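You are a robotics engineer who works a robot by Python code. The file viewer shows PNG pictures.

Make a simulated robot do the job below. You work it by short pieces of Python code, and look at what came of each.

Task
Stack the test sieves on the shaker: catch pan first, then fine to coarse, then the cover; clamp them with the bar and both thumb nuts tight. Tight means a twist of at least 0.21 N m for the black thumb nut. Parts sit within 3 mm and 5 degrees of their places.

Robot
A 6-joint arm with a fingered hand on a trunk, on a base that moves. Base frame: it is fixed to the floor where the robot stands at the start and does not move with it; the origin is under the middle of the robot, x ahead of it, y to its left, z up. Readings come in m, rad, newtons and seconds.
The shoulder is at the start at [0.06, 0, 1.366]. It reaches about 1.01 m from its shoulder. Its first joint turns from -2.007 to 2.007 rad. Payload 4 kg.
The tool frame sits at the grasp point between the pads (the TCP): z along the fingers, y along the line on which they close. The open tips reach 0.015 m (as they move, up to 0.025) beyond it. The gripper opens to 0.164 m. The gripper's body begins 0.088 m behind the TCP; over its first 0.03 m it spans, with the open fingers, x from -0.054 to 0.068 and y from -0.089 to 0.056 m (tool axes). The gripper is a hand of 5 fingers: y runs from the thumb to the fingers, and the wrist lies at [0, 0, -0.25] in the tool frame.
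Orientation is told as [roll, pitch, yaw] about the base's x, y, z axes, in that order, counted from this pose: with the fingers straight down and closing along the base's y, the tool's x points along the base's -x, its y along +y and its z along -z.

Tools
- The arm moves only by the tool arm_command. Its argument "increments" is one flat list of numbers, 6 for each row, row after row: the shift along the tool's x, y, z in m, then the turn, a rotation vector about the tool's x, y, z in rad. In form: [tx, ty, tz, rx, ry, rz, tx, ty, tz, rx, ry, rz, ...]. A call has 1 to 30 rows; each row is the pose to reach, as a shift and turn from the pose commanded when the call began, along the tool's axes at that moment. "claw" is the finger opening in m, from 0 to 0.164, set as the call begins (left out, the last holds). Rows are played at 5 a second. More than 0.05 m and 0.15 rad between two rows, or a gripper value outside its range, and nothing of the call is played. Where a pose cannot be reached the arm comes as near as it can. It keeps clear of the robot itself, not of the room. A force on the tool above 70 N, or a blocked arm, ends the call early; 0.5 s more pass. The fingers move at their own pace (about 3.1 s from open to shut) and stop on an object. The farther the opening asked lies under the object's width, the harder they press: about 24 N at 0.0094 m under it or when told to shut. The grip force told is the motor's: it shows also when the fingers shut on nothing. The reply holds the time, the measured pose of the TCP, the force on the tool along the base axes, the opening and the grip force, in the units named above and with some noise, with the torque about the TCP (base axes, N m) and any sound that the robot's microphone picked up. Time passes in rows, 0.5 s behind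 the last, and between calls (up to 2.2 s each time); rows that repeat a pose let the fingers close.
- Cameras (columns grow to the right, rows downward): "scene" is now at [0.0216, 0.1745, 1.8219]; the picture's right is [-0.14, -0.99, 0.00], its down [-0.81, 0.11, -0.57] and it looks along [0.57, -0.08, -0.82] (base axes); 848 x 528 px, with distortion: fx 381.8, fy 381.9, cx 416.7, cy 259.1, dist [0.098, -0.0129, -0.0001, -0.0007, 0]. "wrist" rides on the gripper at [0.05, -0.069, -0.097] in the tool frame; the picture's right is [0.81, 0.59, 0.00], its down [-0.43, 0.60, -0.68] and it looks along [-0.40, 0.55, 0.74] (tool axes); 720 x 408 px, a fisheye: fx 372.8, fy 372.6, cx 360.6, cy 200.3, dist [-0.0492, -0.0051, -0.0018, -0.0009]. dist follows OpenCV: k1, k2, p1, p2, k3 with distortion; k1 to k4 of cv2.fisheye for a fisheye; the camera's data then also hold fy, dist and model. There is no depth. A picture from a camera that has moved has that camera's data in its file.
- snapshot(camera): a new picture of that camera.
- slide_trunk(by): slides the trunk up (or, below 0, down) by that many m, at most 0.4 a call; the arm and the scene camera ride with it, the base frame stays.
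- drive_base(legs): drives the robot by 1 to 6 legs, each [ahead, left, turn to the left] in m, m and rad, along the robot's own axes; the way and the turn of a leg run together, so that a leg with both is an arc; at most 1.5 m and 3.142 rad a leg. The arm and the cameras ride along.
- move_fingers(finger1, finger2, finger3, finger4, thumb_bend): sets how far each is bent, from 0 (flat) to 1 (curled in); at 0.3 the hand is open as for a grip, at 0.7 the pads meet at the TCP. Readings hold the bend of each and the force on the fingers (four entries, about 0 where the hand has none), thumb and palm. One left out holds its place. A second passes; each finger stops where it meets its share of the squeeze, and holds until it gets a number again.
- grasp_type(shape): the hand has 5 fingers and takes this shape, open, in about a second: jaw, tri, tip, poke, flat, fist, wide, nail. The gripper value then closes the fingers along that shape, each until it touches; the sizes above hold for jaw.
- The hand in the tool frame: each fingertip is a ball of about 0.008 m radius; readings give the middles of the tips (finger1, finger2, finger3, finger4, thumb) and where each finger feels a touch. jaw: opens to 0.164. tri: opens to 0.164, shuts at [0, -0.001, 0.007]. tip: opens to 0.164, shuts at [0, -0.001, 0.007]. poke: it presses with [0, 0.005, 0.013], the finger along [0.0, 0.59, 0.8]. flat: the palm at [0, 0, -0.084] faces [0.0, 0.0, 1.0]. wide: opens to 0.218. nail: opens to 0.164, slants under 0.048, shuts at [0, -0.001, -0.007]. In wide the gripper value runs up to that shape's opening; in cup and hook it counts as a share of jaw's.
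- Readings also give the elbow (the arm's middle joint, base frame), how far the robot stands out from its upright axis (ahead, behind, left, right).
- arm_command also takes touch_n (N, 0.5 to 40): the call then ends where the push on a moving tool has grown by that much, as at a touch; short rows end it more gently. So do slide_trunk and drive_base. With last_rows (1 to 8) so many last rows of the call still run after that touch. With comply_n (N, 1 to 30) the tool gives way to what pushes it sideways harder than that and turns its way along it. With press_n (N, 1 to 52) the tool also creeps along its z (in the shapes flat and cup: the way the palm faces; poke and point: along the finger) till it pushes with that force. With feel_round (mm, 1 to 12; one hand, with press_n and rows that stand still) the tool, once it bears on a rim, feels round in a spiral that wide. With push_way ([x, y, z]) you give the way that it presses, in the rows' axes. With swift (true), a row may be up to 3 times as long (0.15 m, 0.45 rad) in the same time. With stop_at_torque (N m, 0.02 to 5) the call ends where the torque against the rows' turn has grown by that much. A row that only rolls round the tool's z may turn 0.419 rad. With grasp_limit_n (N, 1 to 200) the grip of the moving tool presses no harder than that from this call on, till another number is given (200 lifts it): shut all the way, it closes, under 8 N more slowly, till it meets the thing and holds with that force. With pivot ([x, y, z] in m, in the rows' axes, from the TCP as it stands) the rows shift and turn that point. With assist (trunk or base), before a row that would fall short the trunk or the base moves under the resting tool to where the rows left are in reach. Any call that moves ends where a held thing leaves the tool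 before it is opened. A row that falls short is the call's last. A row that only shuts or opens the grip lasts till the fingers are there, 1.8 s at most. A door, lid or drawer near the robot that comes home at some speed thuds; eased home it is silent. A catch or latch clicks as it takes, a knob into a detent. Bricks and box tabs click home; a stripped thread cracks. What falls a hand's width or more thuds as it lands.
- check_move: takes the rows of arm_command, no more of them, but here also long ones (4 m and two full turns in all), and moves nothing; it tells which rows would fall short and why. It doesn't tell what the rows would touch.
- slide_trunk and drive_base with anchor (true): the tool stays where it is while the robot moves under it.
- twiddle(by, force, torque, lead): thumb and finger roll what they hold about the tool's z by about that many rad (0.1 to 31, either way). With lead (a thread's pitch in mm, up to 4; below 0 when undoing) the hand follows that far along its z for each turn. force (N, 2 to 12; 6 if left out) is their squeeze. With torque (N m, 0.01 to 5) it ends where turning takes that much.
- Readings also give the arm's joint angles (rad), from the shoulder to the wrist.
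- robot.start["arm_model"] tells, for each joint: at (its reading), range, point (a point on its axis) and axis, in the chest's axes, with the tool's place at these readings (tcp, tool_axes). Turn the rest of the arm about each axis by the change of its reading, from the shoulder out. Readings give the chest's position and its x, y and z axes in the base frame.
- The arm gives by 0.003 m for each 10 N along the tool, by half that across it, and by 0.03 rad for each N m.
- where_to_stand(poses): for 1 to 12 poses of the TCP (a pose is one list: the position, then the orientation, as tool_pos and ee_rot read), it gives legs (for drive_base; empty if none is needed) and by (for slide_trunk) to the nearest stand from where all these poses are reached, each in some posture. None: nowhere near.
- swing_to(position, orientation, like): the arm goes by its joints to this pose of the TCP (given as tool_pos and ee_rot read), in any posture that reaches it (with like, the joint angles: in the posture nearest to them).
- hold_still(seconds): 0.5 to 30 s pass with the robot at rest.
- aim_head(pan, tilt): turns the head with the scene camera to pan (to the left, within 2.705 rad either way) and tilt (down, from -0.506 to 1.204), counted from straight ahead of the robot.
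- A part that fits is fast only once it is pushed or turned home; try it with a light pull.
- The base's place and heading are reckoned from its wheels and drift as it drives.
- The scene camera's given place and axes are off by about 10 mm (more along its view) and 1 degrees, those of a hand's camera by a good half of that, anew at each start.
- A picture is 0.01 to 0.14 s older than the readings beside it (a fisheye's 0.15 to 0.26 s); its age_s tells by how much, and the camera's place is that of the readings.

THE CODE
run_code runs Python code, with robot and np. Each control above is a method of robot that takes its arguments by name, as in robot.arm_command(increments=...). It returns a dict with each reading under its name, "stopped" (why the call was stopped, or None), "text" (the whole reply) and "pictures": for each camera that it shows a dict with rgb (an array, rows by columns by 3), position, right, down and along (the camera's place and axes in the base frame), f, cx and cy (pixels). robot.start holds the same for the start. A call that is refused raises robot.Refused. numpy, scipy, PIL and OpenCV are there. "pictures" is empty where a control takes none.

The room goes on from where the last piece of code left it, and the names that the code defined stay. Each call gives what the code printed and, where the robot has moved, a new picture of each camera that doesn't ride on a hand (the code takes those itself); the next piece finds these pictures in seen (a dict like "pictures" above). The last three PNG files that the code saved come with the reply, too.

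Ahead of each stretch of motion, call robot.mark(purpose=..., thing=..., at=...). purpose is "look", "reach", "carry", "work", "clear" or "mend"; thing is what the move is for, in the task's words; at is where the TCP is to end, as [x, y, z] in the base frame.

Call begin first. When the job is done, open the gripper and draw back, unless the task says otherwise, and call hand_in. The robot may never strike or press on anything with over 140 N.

Request:
begin()

```text
The code runs in /workdir/runs/start0.
time: 0.0
tool_pos: [0.4355, -0.2469, 1.2476]
ee_rot: [-0.001, 0.0, 0.0]
wrist_force: [-0.2, -0.8, -0.1]
ft_torque: [0.0, -0.02, -0.04]
gripper_width: 0.1639
finger_force: 0.1
shape: jaw
bend: [0.3, 0.3, 0.3, 0.3, 0.3]
finger forces: [0.0, 0.1, 0.0, 0.0, 0.1, 0.1]
fingertips: [[0.0845, -0.0281, 0.0067], [0.0534, 0.0725, 0.0064], [-0.0527, 0.073, 0.0068], [-0.0849, -0.0281, 0.0067], [-0.0009, -0.09, 0.0066]]
joint angles: [0.583, 0.175, 0.0, 2.032, 0.0, 0.935, -2.154]
elbow: [0.1418, -0.0572, 1.7047]
trunk travel left (down, up): [-0.894, 0.096]
robot x, y, heading: [0.0033, -0.0, -0.0]
stands out: [0.532, 0.308, 0.308, 0.346]
chest position: [0.001, 0.0, 1.3645]
chest axes: [[1.0, 0.0, -0.0009], [0.0, 1.0, -0.0001], [0.0009, 0.0001, 1.0]]
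head pan, tilt: [-0.138, 0.958]
at 0 s; pictures: scene
```

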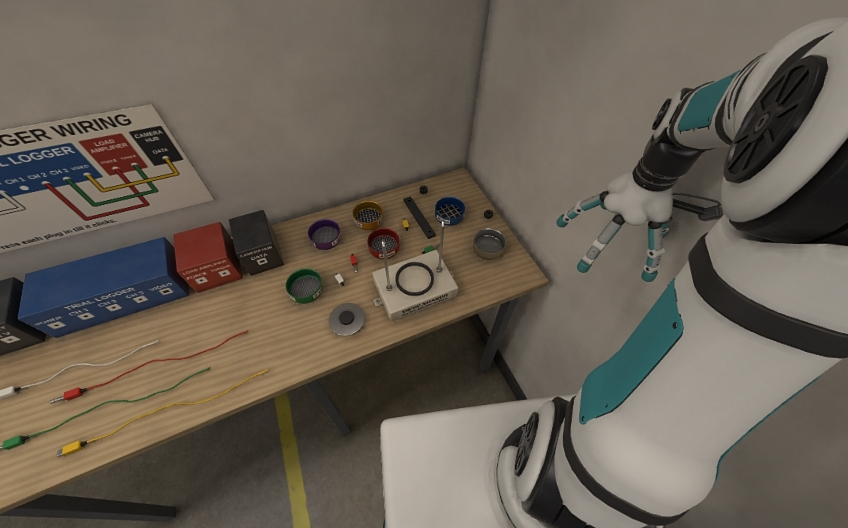

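```python
from PIL import Image
import json
s=robot.start
for k,v in s.items():
    if k!='pictures': print(k, v)
for k,p in s['pictures'].items():
    print(k,{a:b for a,b in p.items() if a!='rgb'})
im=Image.fromarray(s['pictures']['scene']['rgb'])
im.crop((270,160,560,350)).resize((1450,950),Image.LANCZOS).save('a.png')
print([m for m in dir(robot) if not m.startswith('_')])
```

```text
stopped None
text time: 0.0
tool_pos: [0.4355, -0.2469, 1.2476]
ee_rot: [-0.001, 0.0, 0.0]
wrist_force: [-0.2, -0.8, -0.1]
ft_torque: [0.0, -0.02, -0.04]
gripper_width: 0.1639
finger_force: 0.1
shape: jaw
bend: [0.3, 0.3, 0.3, 0.3, 0.3]
finger forces: [0.0, 0.1, 0.0, 0.0, 0.1, 0.1]
fingertips: [[0.0845, -0.0281, 0.0067], [0.0534, 0.0725, 0.0064], [-0.0527, 0.073, 0.0068], [-0.0849, -0.0281, 0.0067], [-0.0009, -0.09, 0.0066]]
joint angles: [0.583, 0.175, 0.0, 2.032, 0.0, 0.935, -2.154]
elbow: [0.1418, -0.0572, 1.7047]
trunk travel left (down, up): [-0.894, 0.096]
robot x, y, heading: [0.0033, -0.0, -0.0]
stands out: [0.532, 0.308, 0.308, 0.346]
chest position: [0.001, 0.0, 1.3645]
chest axes: [[1.0, 0.0, -0.0009], [0.0, 1.0, -0.0001], [0.0009, 0.0001, 1.0]]
head pan, tilt: [-0.138, 0.958]
time 0.0
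tool_pos [0.4355, -0.2469, 1.2476]
ee_rot [-0.001, 0.0, 0.0]
wrist_force [-0.2, -0.8, -0.1]
ft_torque [0.0, -0.02, -0.04]
gripper_width 0.1639
finger_force 0.1
shape jaw
bend [0.3, 0.3, 0.3, 0.3, 0.3]
finger forces [0.0, 0.1, 0.0, 0.0, 0.1, 0.1]
fingertips [[0.0845, -0.0281, 0.0067], [0.0534, 0.0725, 0.0064], [-0.0527, 0.073, 0.0068], [-0.0849, -0.0281, 0.0067], [-0.0009, -0.09, 0.0066]]
joint angles [0.583, 0.175, 0.0, 2.032, 0.0, 0.935, -2.154]
elbow [0.1418, -0.0572, 1.7047]
trunk travel left (down, up) [-0.894, 0.096]
robot x, y, heading [0.0033, -0.0, -0.0]
stands out [0.532, 0.308, 0.308, 0.346]
chest position [0.001, 0.0, 1.3645]
chest axes [[1.0, 0.0, -0.0009], [0.0, 1.0, -0.0001], [0.0009, 0.0001, 1.0]]
head pan, tilt [-0.138, 0.958]
arm_model {'at': [0.58381, 0.17453, 0.0, 2.03121, -0.00017, 0.93585, -2.15443], 'range': [[-1.95477, 1.95477], [-0.31416, 2.70526], [0.0, 0.0], [0.03491, 2.56563], [-2.86234, 2.86234], [-1.41372, 1.41372], [-3.00197, 3.00197]], 'point': [[0.0589, -0.0001, -0.0996], [0.0588, -0.0001, 0.0004], [0.0741, -0.0102, 0.1046], [0.1417, -0.055, 0.3411], [0.2479, -0.1252, 0.2958], [0.4327, -0.2471, 0.1329], [0.4328, -0.2471, 0.0629]], 'axis': [[0.0009, 0.0001, -1.0], [0.5511, 0.8344, 0.0005], [0.0, 0.0, 0.0], [0.5511, 0.8344, 0.0005], [0.6723, -0.4437, -0.5926], [0.5511, 0.8344, 0.0004], [0.0008, 0.0, -1.0]], 'slides': [False, False, False, False, False, False, False], 'tcp': [0.4329, -0.2471, -0.1171], 'tool_axes': [[-1.0, 0.0, -0.0008], [0.0, 1.0, 0.0], [0.0008, 0.0, -1.0]]}
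scene {'position': array([0.0216, 0.1745, 1.8219]), 'right': array([-1.368e-01, -9.906e-01,  2.000e-04]), 'down': array([-0.811 ,  0.1119, -0.5742]), 'along': array([ 0.5688, -0.0787, -0.8187]), 'f': 381.8, 'cx': 416.7, 'cy': 259.1, 'fy': 381.9, 'dist': array([ 0.098 , -0.0129, -0.0001, -0.0007,  0.    ]), 'model': 'radial', 'age_s': 0.038}
wrist {'position': array([ 0.3854, -0.3155,  1.3447]), 'right': array([-0.8084,  0.5886,  0.0028]), 'down': array([0.4349, 0.5941, 0.6767]), 'along': array([ 0.3966,  0.5484, -0.7362]), 'f': 372.8, 'cx': 360.6, 'cy': 200.3, 'fy': 372.6, 'dist': array([-0.0492, -0.0051, -0.0018, -0.0009]), 'model': 'fisheye', 'age_s': 0.252}
['Refused', 'start']
at 0 s; pictures: a.png
```

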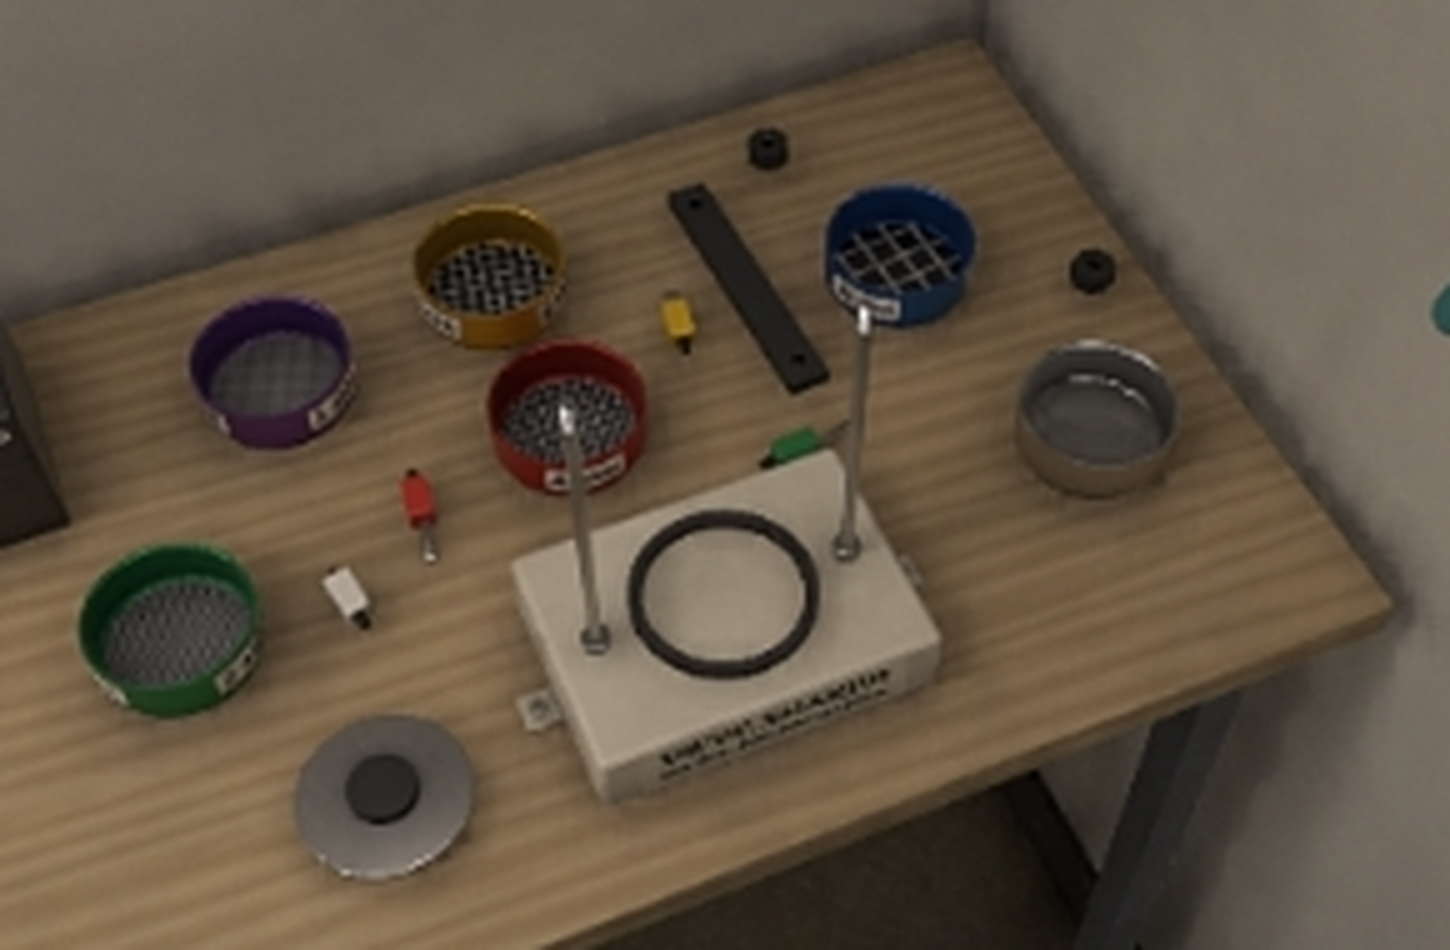

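```python
import cv2
def snap(cam,n=1):
    ims=[];
    for i in range(n):
        r=robot.snapshot(camera=cam)
        p=r['pictures'][cam]
        ims.append(p['rgb'].astype(np.float32))
    p=dict(p); p['rgb']=np.clip(np.mean(ims,0),0,255).astype(np.uint8); p['r']={k:v for k,v in r.items() if k!='pictures'}
    return p
W0=snap('wrist',3)
S0=snap('scene',4)
print(W0['r']['text'])
Image.fromarray(W0['rgb']).resize((1440,816),Image.LANCZOS).save('a.png')
Image.fromarray(S0['rgb']).crop((270,160,560,350)).resize((1450,950),Image.LANCZOS).save('b.png')
```

```text
taken
at 0 s; pictures: a.png, b.png
```

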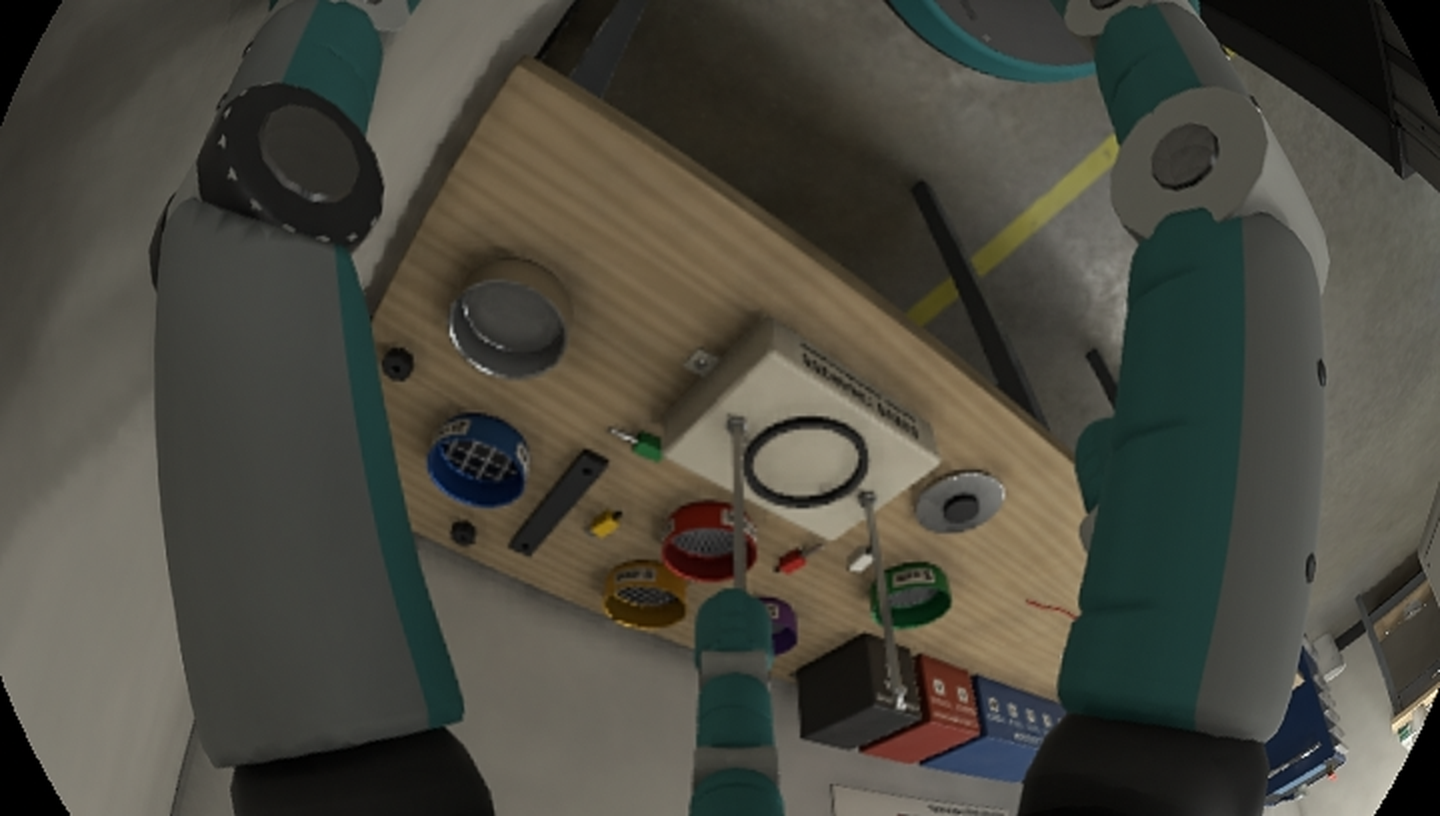

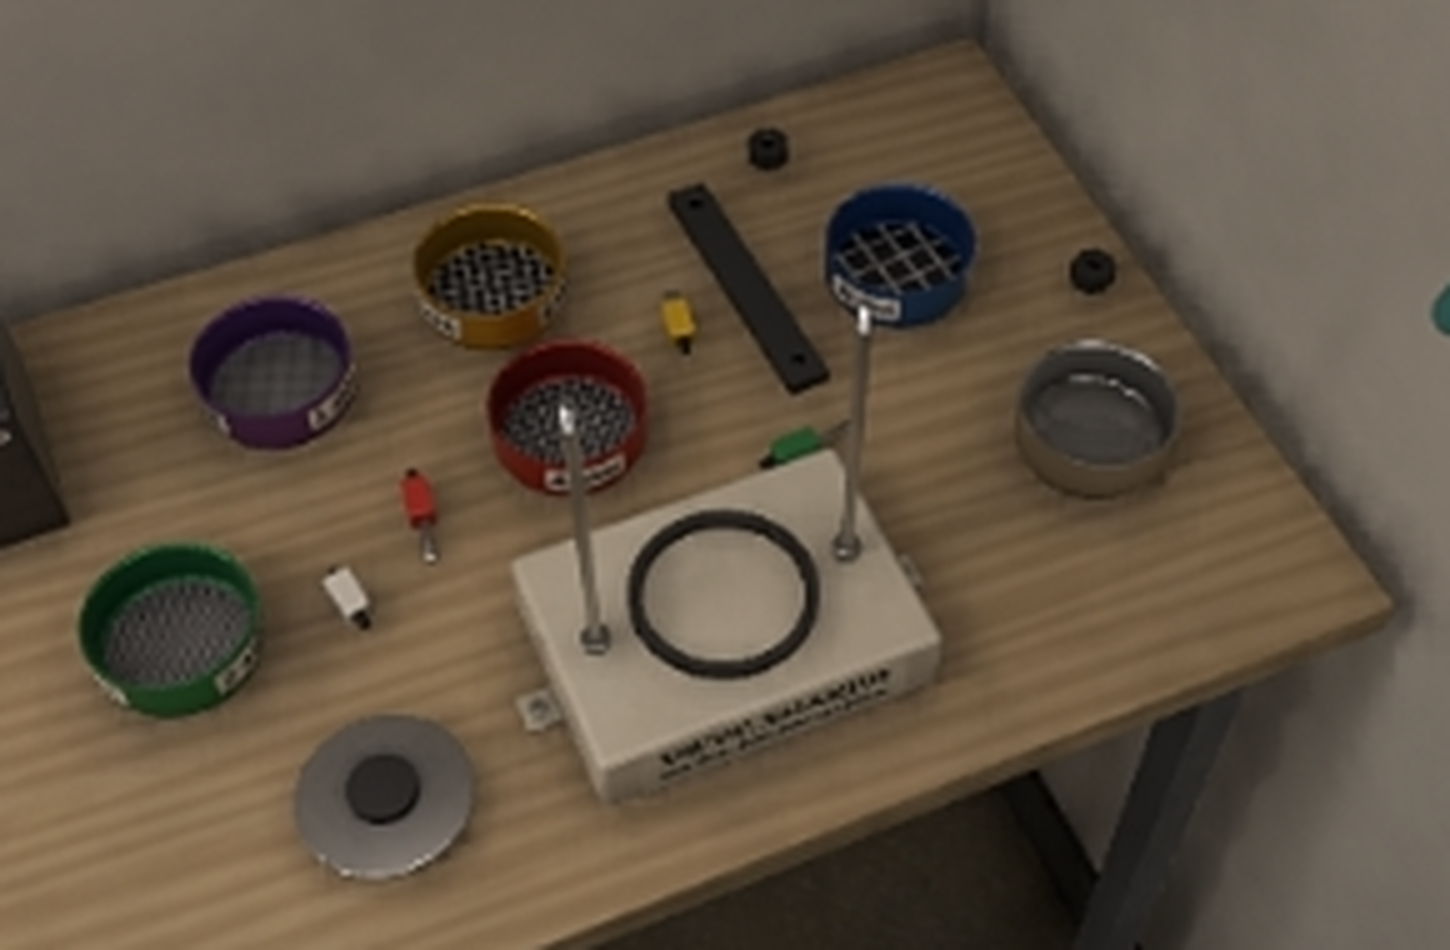

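```python
from scipy.spatial.transform import Rotation as Rot
from scipy.optimize import least_squares
def camR(p):
    R=np.array([p['right'],p['down'],p['along']],float).T
    u,_,vt=np.linalg.svd(R); return u@vt
def Kof(p): return np.array([[p['f'],0,p['cx']],[0,p['fy'],p['cy']],[0,0,1.]])
def ray(p,uv):
    uv=np.array(uv,float).reshape(-1,1,2)
    if p['model']=='fisheye': n=cv2.fisheye.undistortPoints(uv,Kof(p),np.array(p['dist'],float))
    else: n=cv2.undistortPoints(uv,Kof(p),np.array(p['dist'],float))
    n=n.reshape(-1,2); d=np.c_[n,np.ones(len(n))]@camR(p).T
    d/=np.linalg.norm(d,axis=1)[:,None]
    return d if len(d)>1 else d[0]
def proj(p,X):
    X=np.array(X,float).reshape(-1,3); c=(X-np.array(p['position']))@camR(p)
    if p['model']=='fisheye':
        r=np.hypot(c[:,0],c[:,1]); th=np.arctan2(r,c[:,2]); k=p['dist']
        td=th*(1+k[0]*th**2+k[1]*th**4+k[2]*th**6+k[3]*th**8); s=td/np.maximum(r,1e-12)
        uv=np.c_[p['f']*c[:,0]*s+p['cx'],p['fy']*c[:,1]*s+p['cy']]
    else:
        k1,k2,p1,p2,k3=p['dist']; x=c[:,0]/c[:,2]; y=c[:,1]/c[:,2]; r2=x*x+y*y
        g=1+k1*r2+k2*r2**2+k3*r2**3
        uv=np.c_[p['f']*(x*g+2*p1*x*y+p2*(r2+2*x*x))+p['cx'],p['fy']*(y*g+p1*(r2+2*y*y)+2*p2*x*y)+p['cy']]
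    return uv if len(uv)>1 else uv[0]
def onz(p,uv,z):
    d=ray(p,uv); o=np.array(p['position'])
    if d.ndim==1: return o+d*(z-o[2])/d[2]
    return o+d*((z-o[2])/d[:,2])[:,None]
def tri(obs):
    A=np.zeros((3,3));b=np.zeros(3)
    for p,uv in obs:
        d=ray(p,uv);M=np.eye(3)-np.outer(d,d);A+=M;b+=M@np.array(p['position'])
    X=np.linalg.solve(A,b)
    return X,[np.round(proj(p,X)-uv,1) for p,uv in obs]
sc=lambda u,v:(270+(u+.5)/5-.5,160+(v+.5)/5-.5)
wc=lambda u,v:((u+.5)/2-.5,(v+.5)/2-.5)
pairs={'tablecorner':((1392,603),(524,62)),'nutA':((768,146),(463,533)),'nutB':((1092,268),(398,365)),
'barh1':((696,204),(526,547)),'barh2':((798,359),(587,470)),'ring':((724,593),(806,461)),'rodbaseL':((595,637),(866,497)),'rodbaseR':((846,547),(736,424)),
'rodtopL':((565,408),(901,703)),'knob':((382,788),(961,510)),'shFL':((602,768),(940,459)),'shBL':((513,562),(831,539)),'shBR':((832,450),(664,453)),'shFR':((941,637),(775,350)),
'yel':((679,318),(604,524)),'white':((345,590),(860,562))}
np.set_printoptions(precision=4,suppress=True,linewidth=150)
for k,(a,b) in pairs.items():
    print(k,*tri([(S0,sc(*a)),(W0,wc(*b))]))
```

```text
tablecorner [ 0.5647 -0.2863  0.8646] [array([-0.8, -1.4]), array([ 1.8, -2.8])]
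nutA [0.9701 0.0202 0.8809] [array([ 0.1, -1.1]), array([ 1.2, -1.1])]
nutB [ 0.8276 -0.1724  0.8847] [array([ 0.1, -1.4]), array([ 1.8, -1.8])]
barh1 [0.9249 0.0761 0.881 ] [array([ 0.1, -1.6]), array([ 1.7, -1.7])]
barh2 [0.7873 0.0284 0.8752] [array([-0.1, -1.6]), array([ 1.8, -2. ])]
ring [0.5955 0.1027 0.9122] [array([-0.4, -1.8]), array([ 1.9, -2.3])]
rodbaseL [0.5765 0.1775 0.9124] [array([-0.4, -1.7]), array([ 1.7, -2.1])]
rodbaseR [0.6164 0.0295 0.914 ] [array([-0.4, -2. ]), array([ 2.2, -2.8])]
rodtopL [0.5747 0.1783 1.1203] [array([-0.1, -1.6]), array([ 1.6, -1.9])]
knob [0.5208 0.3018 0.876 ] [array([-0.6, -2.2]), array([ 1.8, -2.3])]
shFL [0.5004 0.1818 0.9044] [array([-0.6, -2. ]), array([ 1.8, -2.4])]
shBL [0.6363 0.2189 0.9076] [array([-0.3, -1.9]), array([ 1.8, -2.2])]
shBR [0.6877 0.025  0.9103] [array([-0.2, -1.8]), array([ 2. , -2.4])]
shFR [ 0.5516 -0.0127  0.9101] [array([-0.5, -1.7]), array([ 2. , -2.6])]
yel [0.8314 0.0996 0.875 ] [array([-0. , -1.5]), array([ 1.6, -1.7])]
white [0.6521 0.319  0.874 ] [array([-0.3, -1.7]), array([ 1.5, -1.8])]
at 0 s; pictures: none, as the robot has not moved
```

```python
print('leg foot',tri([(S0,(348,432)),(W0,wc(920,185))]), onz(S0,(348,432),0), onz(S0,(487,368),0))
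print('wall foot',onz(S0,(522,398),0),onz(S0,(478,325),0))
print('wall corner', onz(S0,sc(985,35),0.865))
print('table', onz(S0,[sc(1392,603),sc(975,38),sc(10,325),(0,492)],0.865))
P0={}
for k,uv in dict(pan=(1098,402),blue=(901,243),yel=(490,262),red=(567,402),pur=(272,358),grn=(171,614)).items():
    P0[k]=onz(S0,sc(*uv),0.90); print(k,P0[k])
print(np.linalg.norm(onz(S0,sc(80,625),.9)-onz(S0,sc(262,603),.9)))
print('chest', onz(S0,(385,422),1.25))
yaw=np.radians(-75)
poses=[[0.97,0.02,0.875,0,0,yaw],[0.83,-0.17,0.875,0,0,yaw-1.57],[0.596,0.103,1.2,0,0,yaw],[0.596,0.103,.93,0,0,yaw],[0.52,0.30,.88,0,0,yaw]]+[[*P0[k][:2],0.885,0,0,yaw] for k in P0]
r=robot.where_to_stand(poses=poses); print(r)
```

```text
leg foot (array([0.4227, 0.422 , 0.0248]), [array([-1.1, -2.4]), array([ 1.4, -2.2])]) [0.418  0.4209 0.    ] [ 0.6068 -0.2485  0.    ]
wall foot [ 0.4526 -0.372   0.    ] [ 0.8314 -0.2581  0.    ]
wall corner [ 1.0706 -0.1548  0.865 ]
table [[ 0.5596 -0.2866  0.865 ]
 [ 1.0685 -0.147   0.865 ]
 [ 0.8844  0.5263  0.865 ]
 [ 0.2375  0.9836  0.865 ]]
pan [ 0.7023 -0.1426  0.9   ]
blue [ 0.8472 -0.0481  0.9   ]
yel [0.867 0.217 0.9  ]
red [0.7467 0.178  0.9   ]
pur [0.8054 0.3549 0.9   ]
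grn [0.6263 0.4103 0.9   ]
0.09892401372482038
chest [0.1511 0.2009 1.25  ]
{'stopped': None, 'text': 'legs: [[0.225, 0.075, 0.0]]\nby: -0.1', 'legs': [[0.225, 0.075, 0.0]], 'by': -0.1, 'pictures': {}}
at 0 s; pictures: scene
```

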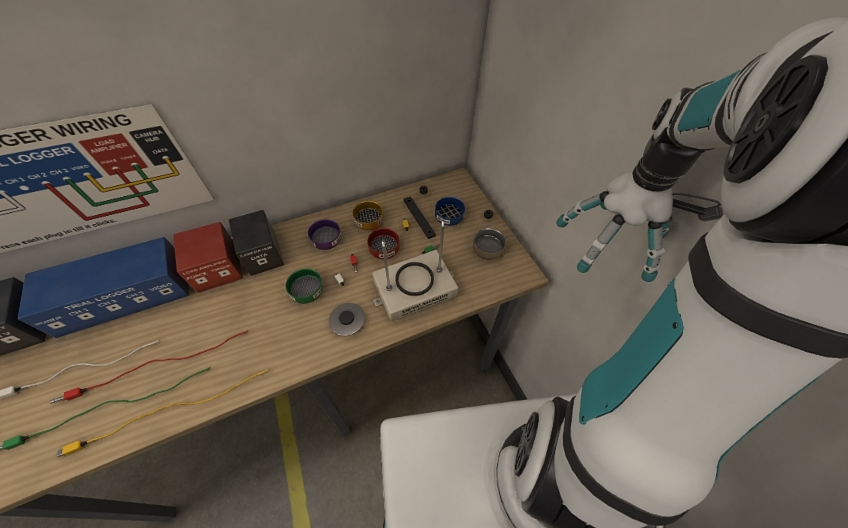

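```python
LOG=[]
def show(r,keys=('stopped','time','tool_pos','ee_rot','wrist_force','ft_torque','gripper_width','finger_force')):
    print({k:r.get(k) for k in keys})
    extra=[l for l in r['text'].split('\n') if l.split(':')[0] not in ('time','tool_pos','ee_rot','wrist_force','ft_torque','gripper_width','finger_force','shape','bend','finger forces','fingertips','joint angles','elbow','trunk travel left (down, up)','robot x, y, heading','stands out','chest position','chest axes','head pan, tilt')]
    if extra: print('  ',extra)
robot.mark(purpose='reach',thing='catch pan',at=[0.685,-0.085,1.15])
r=robot.drive_base(legs=[[0.204,0.012,0.26]]); print(r['text'])
if not r['stopped']:
    r=robot.slide_trunk(by=-0.09); show(r)
    r=robot.aim_head(pan=-0.28,tilt=1.0); print(r['text'])
```

```text
time: 2.0
tool_pos: [0.6834, -0.0912, 1.248]
ee_rot: [0.0, -0.001, 0.258]
wrist_force: [-1.4, -0.5, 0.2]
ft_torque: [0.01, 0.0, 0.0]
gripper_width: 0.1639
finger_force: 0.1
shape: jaw
bend: [0.3, 0.3, 0.3, 0.3, 0.3]
finger forces: [0.0, 0.0, 0.0, 0.1, 0.0, 0.0]
fingertips: [[0.0845, -0.0281, 0.0067], [0.0534, 0.0725, 0.0064], [-0.0527, 0.073, 0.0068], [-0.0849, -0.0281, 0.0067], [-0.0009, -0.09, 0.0066]]
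joint angles: [0.585, 0.171, 0.0, 2.033, 0.0, 0.935, -2.155]
elbow: [0.351, 0.0208, 1.7051]
trunk travel left (down, up): [-0.894, 0.096]
robot x, y, heading: [0.1995, 0.0379, 0.261]
stands out: [0.53, 0.33, 0.308, 0.346]
chest position: [0.2013, 0.0358, 1.3663]
chest axes: [[0.9667, 0.256, 0.0001], [-0.256, 0.9667, 0.0001], [-0.0001, -0.0001, 1.0]]
head pan, tilt: [-0.138, 0.958]
{'stopped': None, 'time': 3.6, 'tool_pos': [0.6842, -0.0911, 1.159], 'ee_rot': [0.0, 0.001, 0.258], 'wrist_force': [-0.3, 0.1, 0.1], 'ft_torque': [0.0, -0.04, 0.0], 'gripper_width': 0.1639, 'finger_force': 0.1}
time: 4.7
tool_pos: [0.6842, -0.0912, 1.1585]
ee_rot: [0.0, 0.001, 0.258]
wrist_force: [-0.3, -0.7, -0.8]
ft_torque: [-0.02, -0.02, -0.02]
gripper_width: 0.1639
finger_force: 0.1
shape: jaw
bend: [0.3, 0.3, 0.3, 0.3, 0.3]
finger forces: [0.0, 0.0, 0.1, 0.1, 0.1, 0.1]
fingertips: [[0.0845, -0.0281, 0.0067], [0.0534, 0.0725, 0.0064], [-0.0527, 0.073, 0.0068], [-0.0849, -0.0281, 0.0067], [-0.0009, -0.09, 0.0066]]
joint angles: [0.585, 0.175, 0.0, 2.03, 0.0, 0.937, -2.155]
elbow: [0.3521, 0.0179, 1.6162]
trunk travel left (down, up): [-0.804, 0.186]
robot x, y, heading: [0.1996, 0.0379, 0.261]
stands out: [0.531, 0.33, 0.308, 0.346]
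chest position: [0.202, 0.037, 1.2751]
chest axes: [[0.9667, 0.2558, -0.0009], [-0.2558, 0.9667, -0.0001], [0.0008, 0.0003, 1.0]]
head pan, tilt: [-0.278, 1.002]
at 5 s; pictures: scene
```

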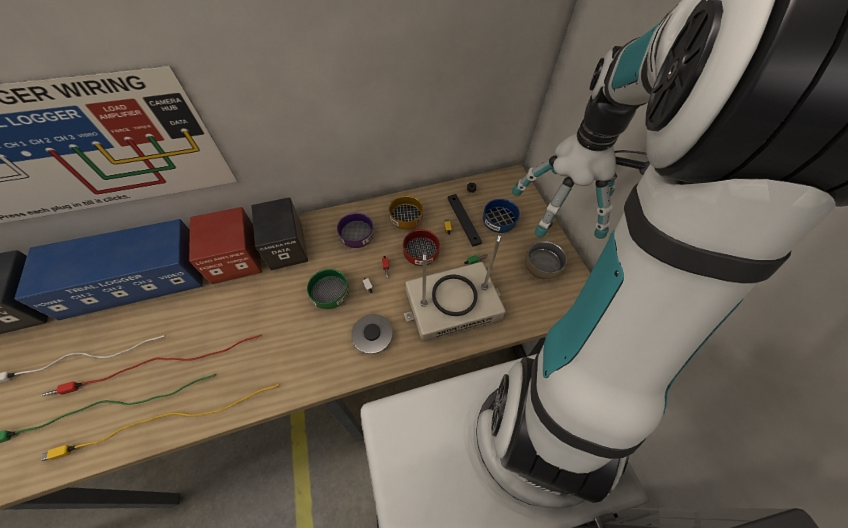

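```python
RLAST=r
S1=snap('scene',5); W1=snap('wrist',4)
print({k:v for k,v in S1.items() if k not in('rgb','r')}); print(S1['r'])
def bright(a,g=1.5): return np.clip(a.astype(float)*g,0,255).astype(np.uint8)
def crop(p,box,s,name,g=1.4):
    im=Image.fromarray(bright(p['rgb'],g)).crop(box); im=im.resize((im.width*s,im.height*s),Image.BICUBIC); im.save(name)
crop(S1,(295,165,585,365),5,'a.png')
crop(W1,(0,0,720,408),2,'b.png')
```

```text
{'position': array([0.1747, 0.1997, 1.7284]), 'right': array([-0.0189, -0.9998,  0.0003]), 'down': array([-0.8427,  0.0158, -0.5382]), 'along': array([ 0.5381, -0.0104, -0.8428]), 'f': 381.8, 'cx': 416.7, 'cy': 259.1, 'fy': 381.9, 'dist': array([ 0.098 , -0.0129, -0.0001, -0.0007,  0.    ]), 'model': 'radial', 'age_s': 0.029}
{'stopped': None, 'text': 'taken', 'taken': ''}
at 5 s; pictures: a.png, b.png
```

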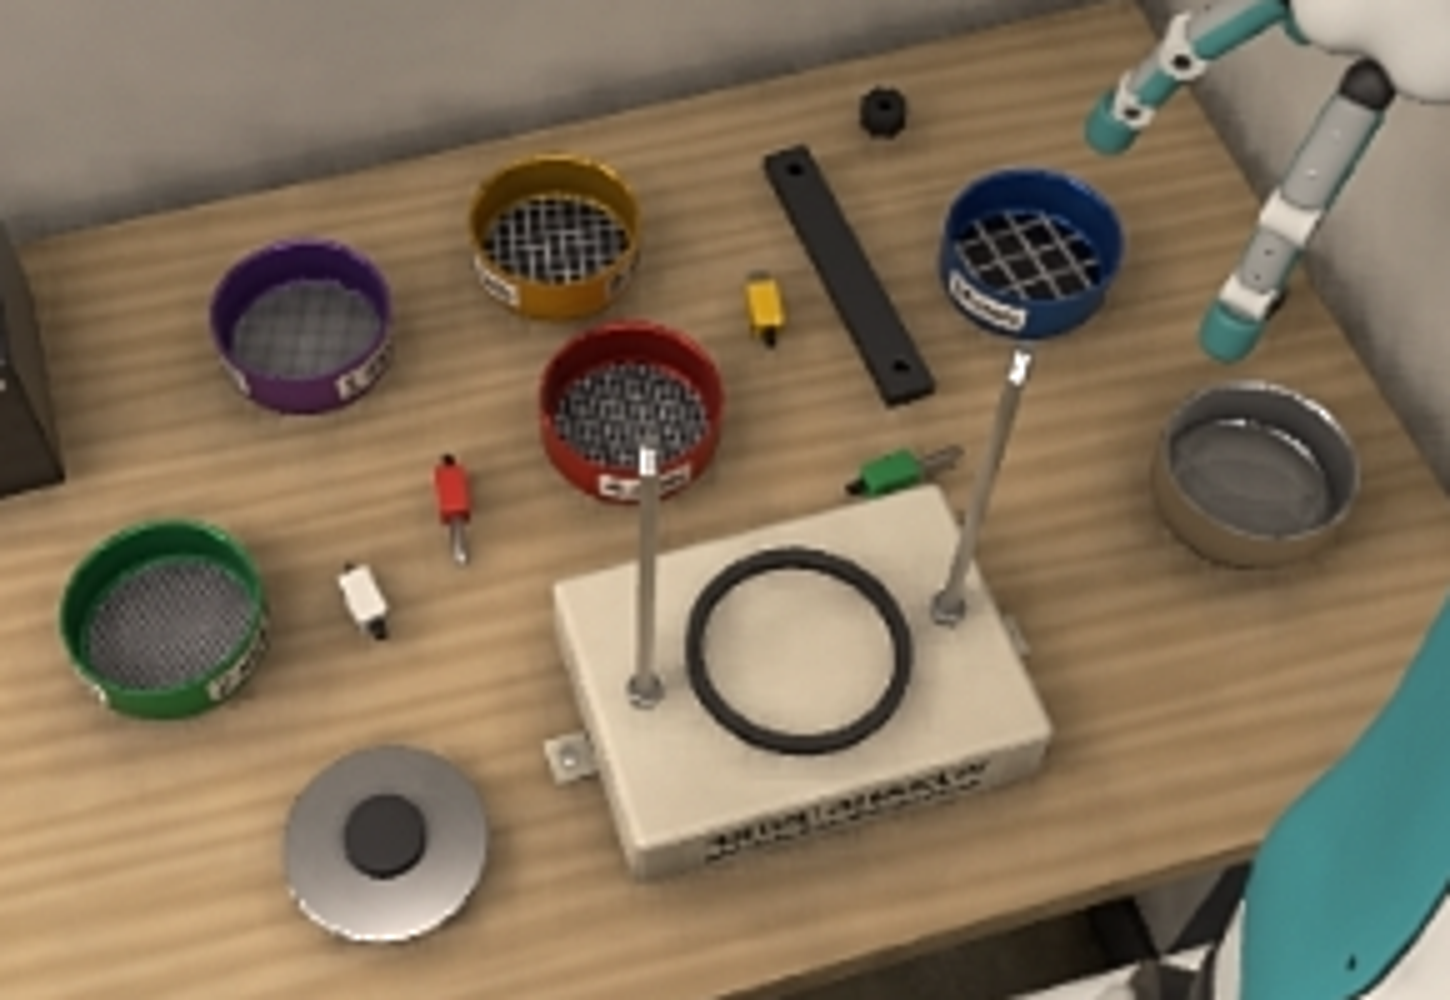

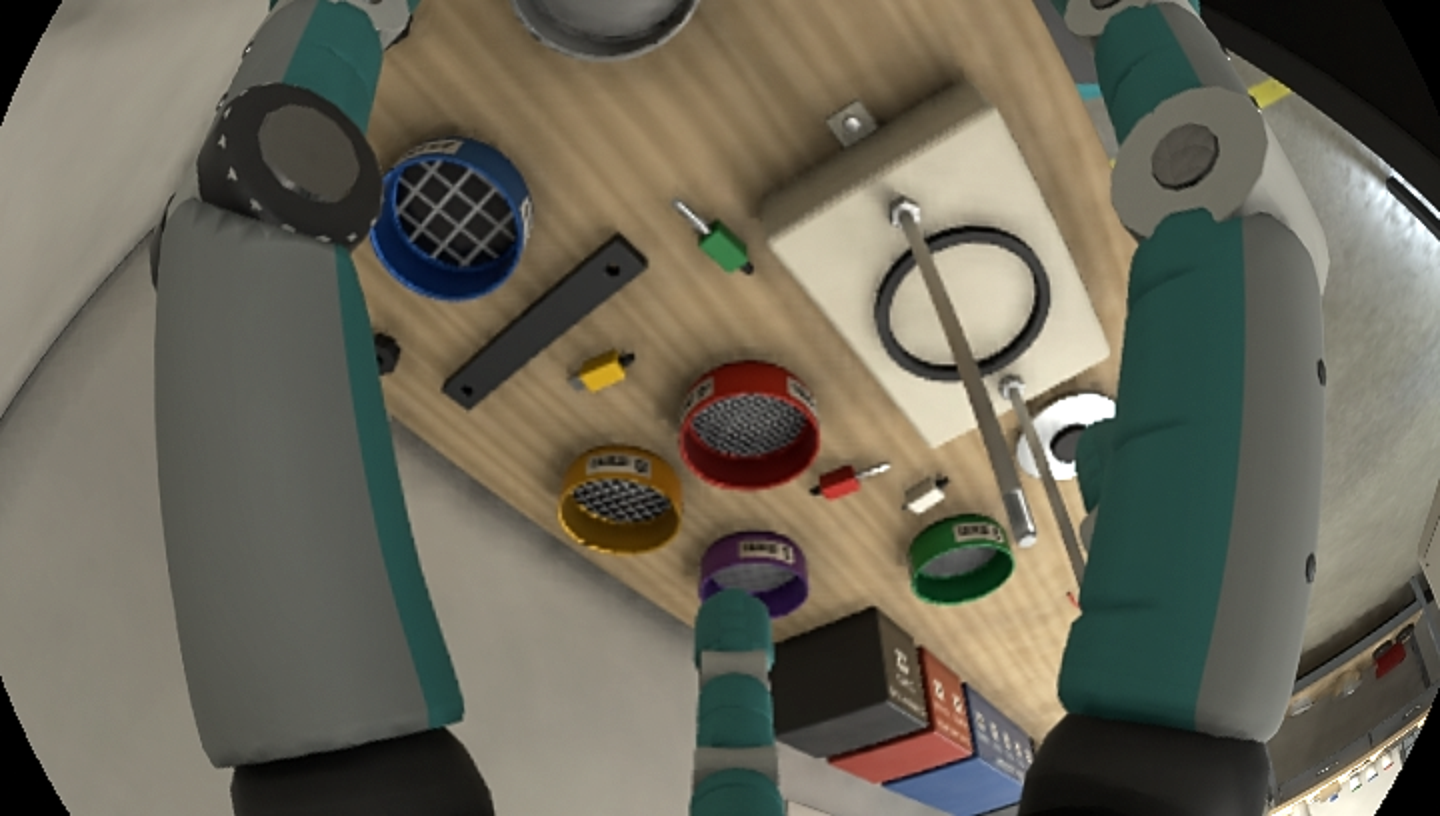

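```python
sc1=lambda u,v:(295+(u+.5)/5-.5,165+(v+.5)/5-.5)
pairs1={'barh1':((794,169),(467,390)),'barh2':((901,366),(613,270)),'rodbaseL':((645,690),(1012,386)),'rodbaseR':((948,606),(905,211)),
'rodtopR':((1021,358),(1028,541)),'shBL':((554,585),(933,446)),'shBR':((936,483),(768,240)),'shFR':((1052,733),(995,107)),'shFL':((636,846),(1110,355)),'ring':((799,649),(963,303))}
for k,(a,b) in pairs1.items():
    print(k,*tri([(S1,sc1(*a)),(W1,wc(*b))]))
for k,uv in dict(pan=(1260,459),blue=(1034,236),yel=(555,218),red=(632,395),pur=(301,310),grn=(162,604)).items():
    print(k,onz(S1,sc1(*uv),0.903))
crop(W1,(260,160,540,320),5,'a.png')
crop(W1,(170,0,450,160),5,'b.png')
```

```text
barh1 [0.9402 0.077  0.8728] [array([-0.2, -2.3]), array([ 3.2, -3.4])]
barh2 [0.7986 0.0291 0.8688] [array([-1. , -2.4]), array([ 3.6, -4.7])]
rodbaseL [0.582  0.1785 0.9072] [array([-1.4, -2.2]), array([ 2.7, -3.8])]
rodbaseR [0.6246 0.0296 0.9065] [array([-1.5, -2. ]), array([ 2.9, -4.6])]
rodtopR [0.6227 0.0322 1.1189] [array([-1.6, -3.5]), array([ 7.1, -9.4])]
shBL [0.6437 0.2213 0.9011] [array([-1. , -2.2]), array([ 2.6, -3.5])]
shBR [0.7002 0.0257 0.9006] [array([-1.3, -2.1]), array([ 3.3, -4.7])]
shFR [ 0.5606 -0.0123  0.8968] [array([-2.1, -1.9]), array([ 2.8, -4.9])]
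shFL [0.5062 0.1848 0.8997] [array([-1.5, -2. ]), array([ 2.2, -3.3])]
ring [0.6041 0.1033 0.9035] [array([-1.4, -2.1]), array([ 2.8, -4.1])]
pan [ 0.7036 -0.1419  0.903 ]
blue [ 0.8525 -0.0479  0.903 ]
yel [0.8712 0.2173 0.903 ]
red [0.7499 0.1773 0.903 ]
pur [0.809  0.3548 0.903 ]
grn [0.6296 0.41   0.903 ]
at 5 s; pictures: a.png, b.png
```

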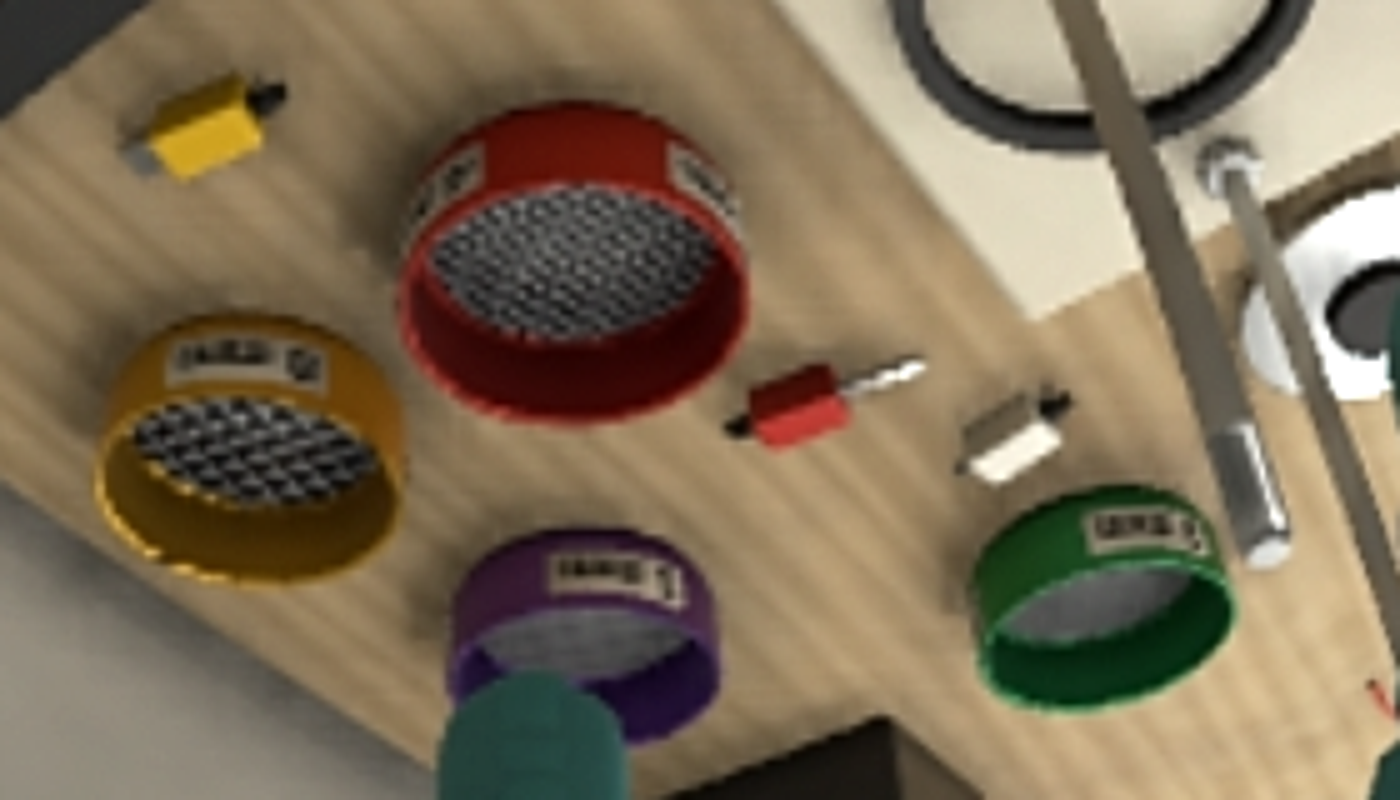

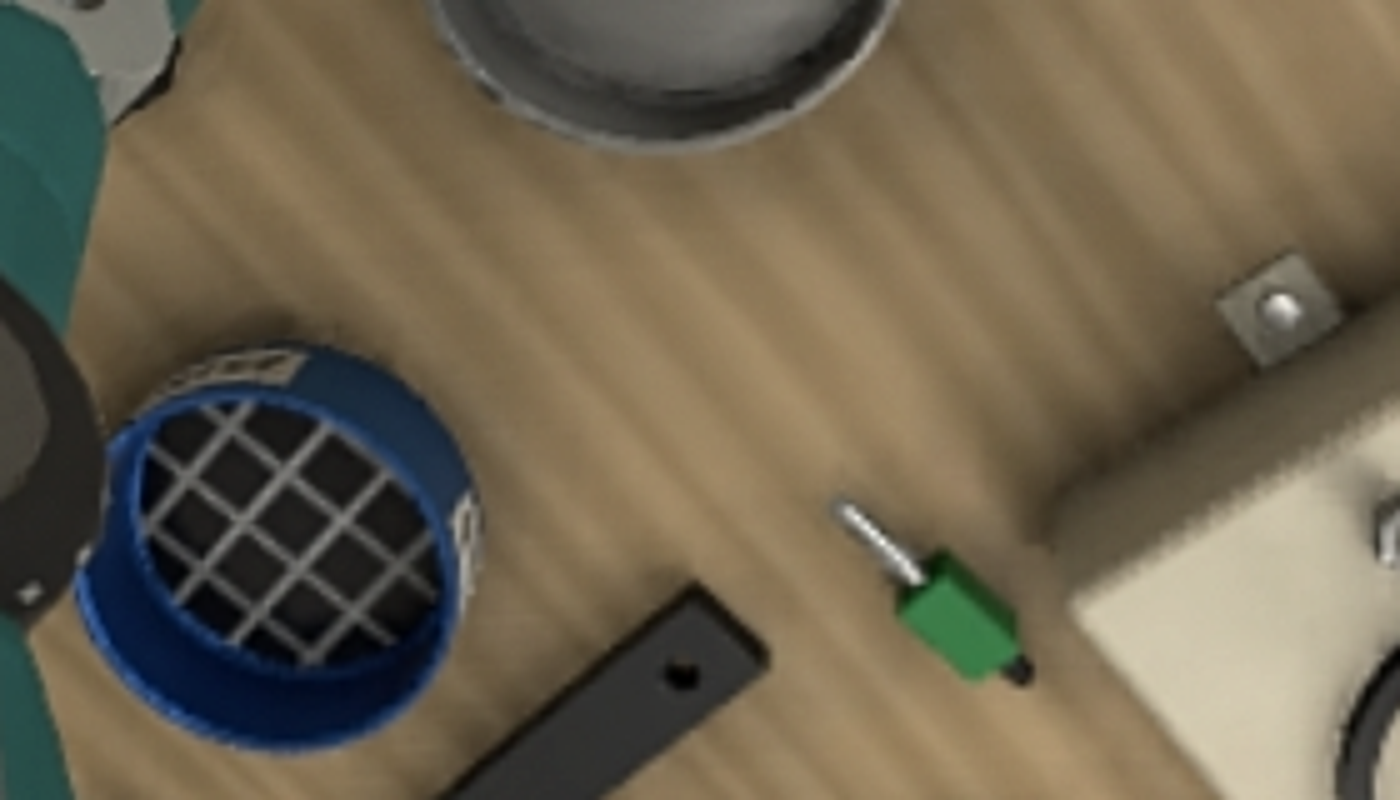

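```python
from scipy.interpolate import PchipInterpolator
from scipy.spatial.transform import Slerp
R0=np.diag([-1.,1,-1])
def Rof(rpy): return Rot.from_euler('xyz',rpy).as_matrix()@R0
def rpyof(R): return Rot.from_matrix(R@R0).as_euler('xyz')
def Ryaw(deg): return Rof([0,0,np.radians(deg)])
def cur(): return np.array(RLAST['tool_pos'],float),Rof(RLAST['ee_rot'])
def do(fn,**k):
    global RLAST
    r=getattr(robot,fn)(**k); RLAST=r; LOG.append((fn,k,{a:b for a,b in r.items() if a!='pictures'})); return r
def plan(wps,step=0.04,wstep=0.13,blend=0.04,ease=2,start=None):
    """wps: list of (pos,R or None). rounded polyline, eased; gives absolute poses"""
    p0,Rs=cur() if start is None else start
    P=[p0];Rl=[Rs]
    for p,R in wps: P.append(np.array(p,float)); Rl.append(Rl[-1] if R is None else R)
    P=np.array(P)
    L=[max(np.linalg.norm(P[i+1]-P[i])/step,Rot.from_matrix(Rl[i].T@Rl[i+1]).magnitude()/wstep,1e-3) for i in range(len(P)-1)]
    T=np.r_[0,np.cumsum(L)]; sl=Slerp(T,Rot.from_matrix(np.array(Rl)))
    lin=lambda t:np.array([np.interp(t,T,P[:,j]) for j in range(3)])
    def pos(t):
        for i in range(1,len(P)-1):
            b=min(blend/step,L[i-1]/2,L[i]/2)
            if abs(t-T[i])<b:
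                s=(t-T[i]+b)/(2*b); return (1-s)**2*lin(T[i]-b)+2*s*(1-s)*P[i]+s*s*lin(T[i]+b)
        return lin(t)
    n=int(np.ceil(T[-1]+ease*0.75)); n=max(n,1)
    v=np.array([min(1,(i+1)/(ease+.5),(n-i)/(ease+.5)) if ease else 1 for i in range(n)])
    while T[-1]/v.sum()>1.0001:
        n+=1; v=np.array([min(1,(i+1)/(ease+.5),(n-i)/(ease+.5)) if ease else 1 for i in range(n)])
    ts=np.clip(np.cumsum(v)/v.sum()*T[-1],0,T[-1])
    return [(pos(t),sl(t).as_matrix()) for t in ts]
def rows(poses,start=None):
    p0,Rs=cur() if start is None else start
    return [float(x) for p,R in poses for x in np.r_[Rs.T@(p-p0),Rot.from_matrix(Rs.T@R).as_rotvec()]]
def go(wps,step=0.04,wstep=0.13,blend=0.04,ease=2,quiet=False,**k):
    ps=plan(wps,step,wstep,blend,ease)
    assert len(ps)<=30,len(ps)
    r=do('arm_command',increments=rows(ps),**k)
    if not quiet: show(r)
    return r
def wsnap(n=3):
    p=snap('wrist',n); p['tcp'],p['R']=cur(); p['st']={a:b for a,b in RLAST.items() if a!='pictures'}; return p
W1['tcp'],W1['R']=cur(); W0['tcp']=np.array(robot.start['tool_pos']); W0['R']=Rof(robot.start['ee_rot'])
robot.mark(purpose='reach',thing='catch pan',at=[0.704,-0.142,0.895])
r=go([([0.699,-0.13,1.06],Ryaw(-30))],claw=0.14)
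W2=wsnap(); S2=snap('scene',3)
print(r['fingertips'],r['joint angles'], list(r['pictures']))
crop(W2,(0,0,720,408),2,'a.png')
```

```text
{'stopped': None, 'time': 7.3, 'tool_pos': [0.6978, -0.1298, 1.0609], 'ee_rot': [0.001, 0.0, -0.522], 'wrist_force': [-0.1, -0.2, 0.1], 'ft_torque': [0.01, 0.01, 0.02], 'gripper_width': 0.1371, 'finger_force': 0.0}
   ["joints allow a turn about the tool's z of: [4.363, -1.571]"]
[[0.0733, -0.0238, 0.0078], [0.046, 0.0628, 0.0063], [-0.0445, 0.0622, 0.0057], [-0.0736, -0.0246, 0.0068], [0.0005, -0.078, 0.0059]] [0.653, 0.401, 0.0, 2.005, 0.0, 0.735, -1.443] []
at 7 s; pictures: scene, a.png
```

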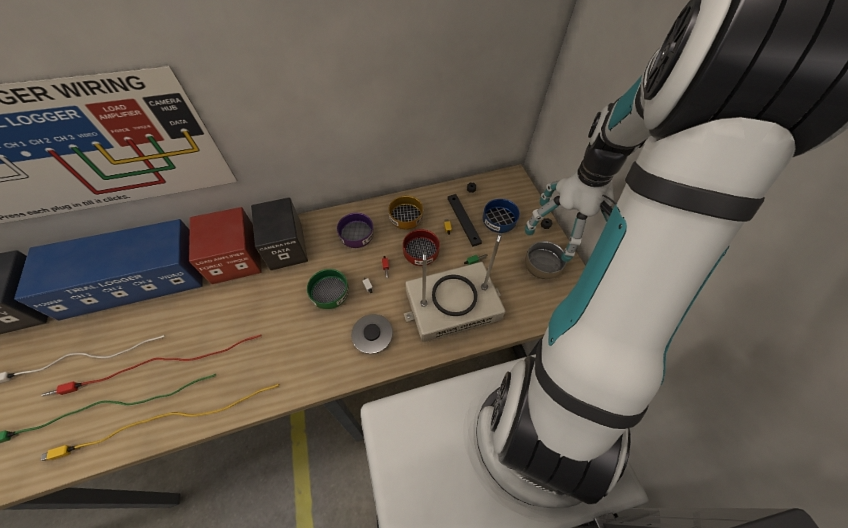

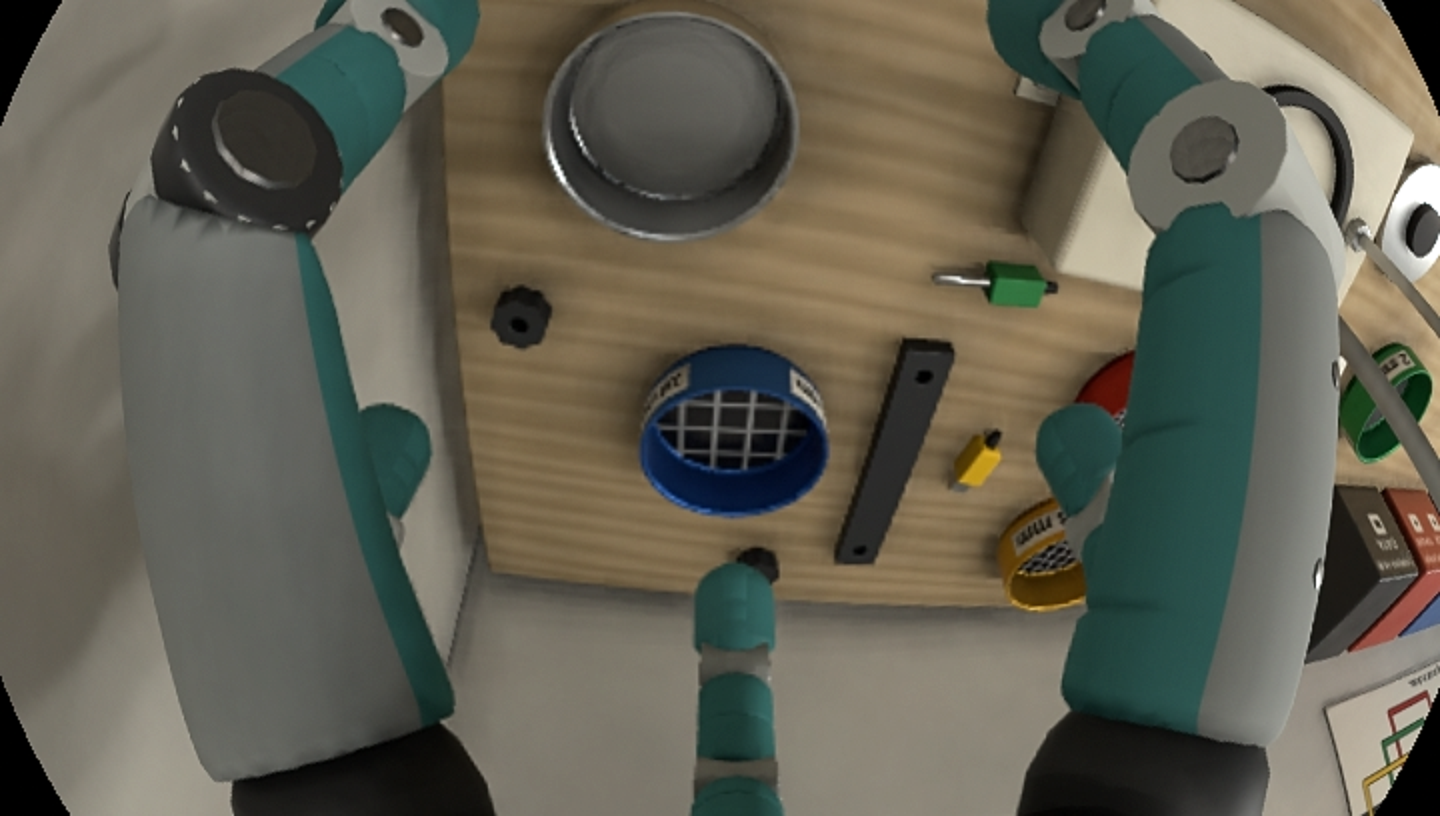

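```python
r=go([([0.706,-0.141,0.965],Ryaw(-75))])
W3=wsnap(); S3=snap('scene',3)
print(r['fingertips'],r['joint angles'])
crop(W3,(0,0,720,408),2,'a.png')
```

```text
{'stopped': None, 'time': 9.3, 'tool_pos': [0.7058, -0.1405, 0.9648], 'ee_rot': [-0.005, -0.002, -1.306], 'wrist_force': [0.5, -0.2, -0.4], 'ft_torque': [0.0, 0.02, 0.01], 'gripper_width': 0.1371, 'finger_force': 0.0}
   ["joints allow a turn about the tool's z of: [3.665, -2.269]"]
[[0.0733, -0.0238, 0.0078], [0.046, 0.0628, 0.0063], [-0.0445, 0.0622, 0.0057], [-0.0736, -0.0246, 0.0068], [0.0005, -0.078, 0.0059]] [0.667, 0.63, 0.0, 1.953, -0.005, 0.559, -0.667]
at 9 s; pictures: scene, a.png
```

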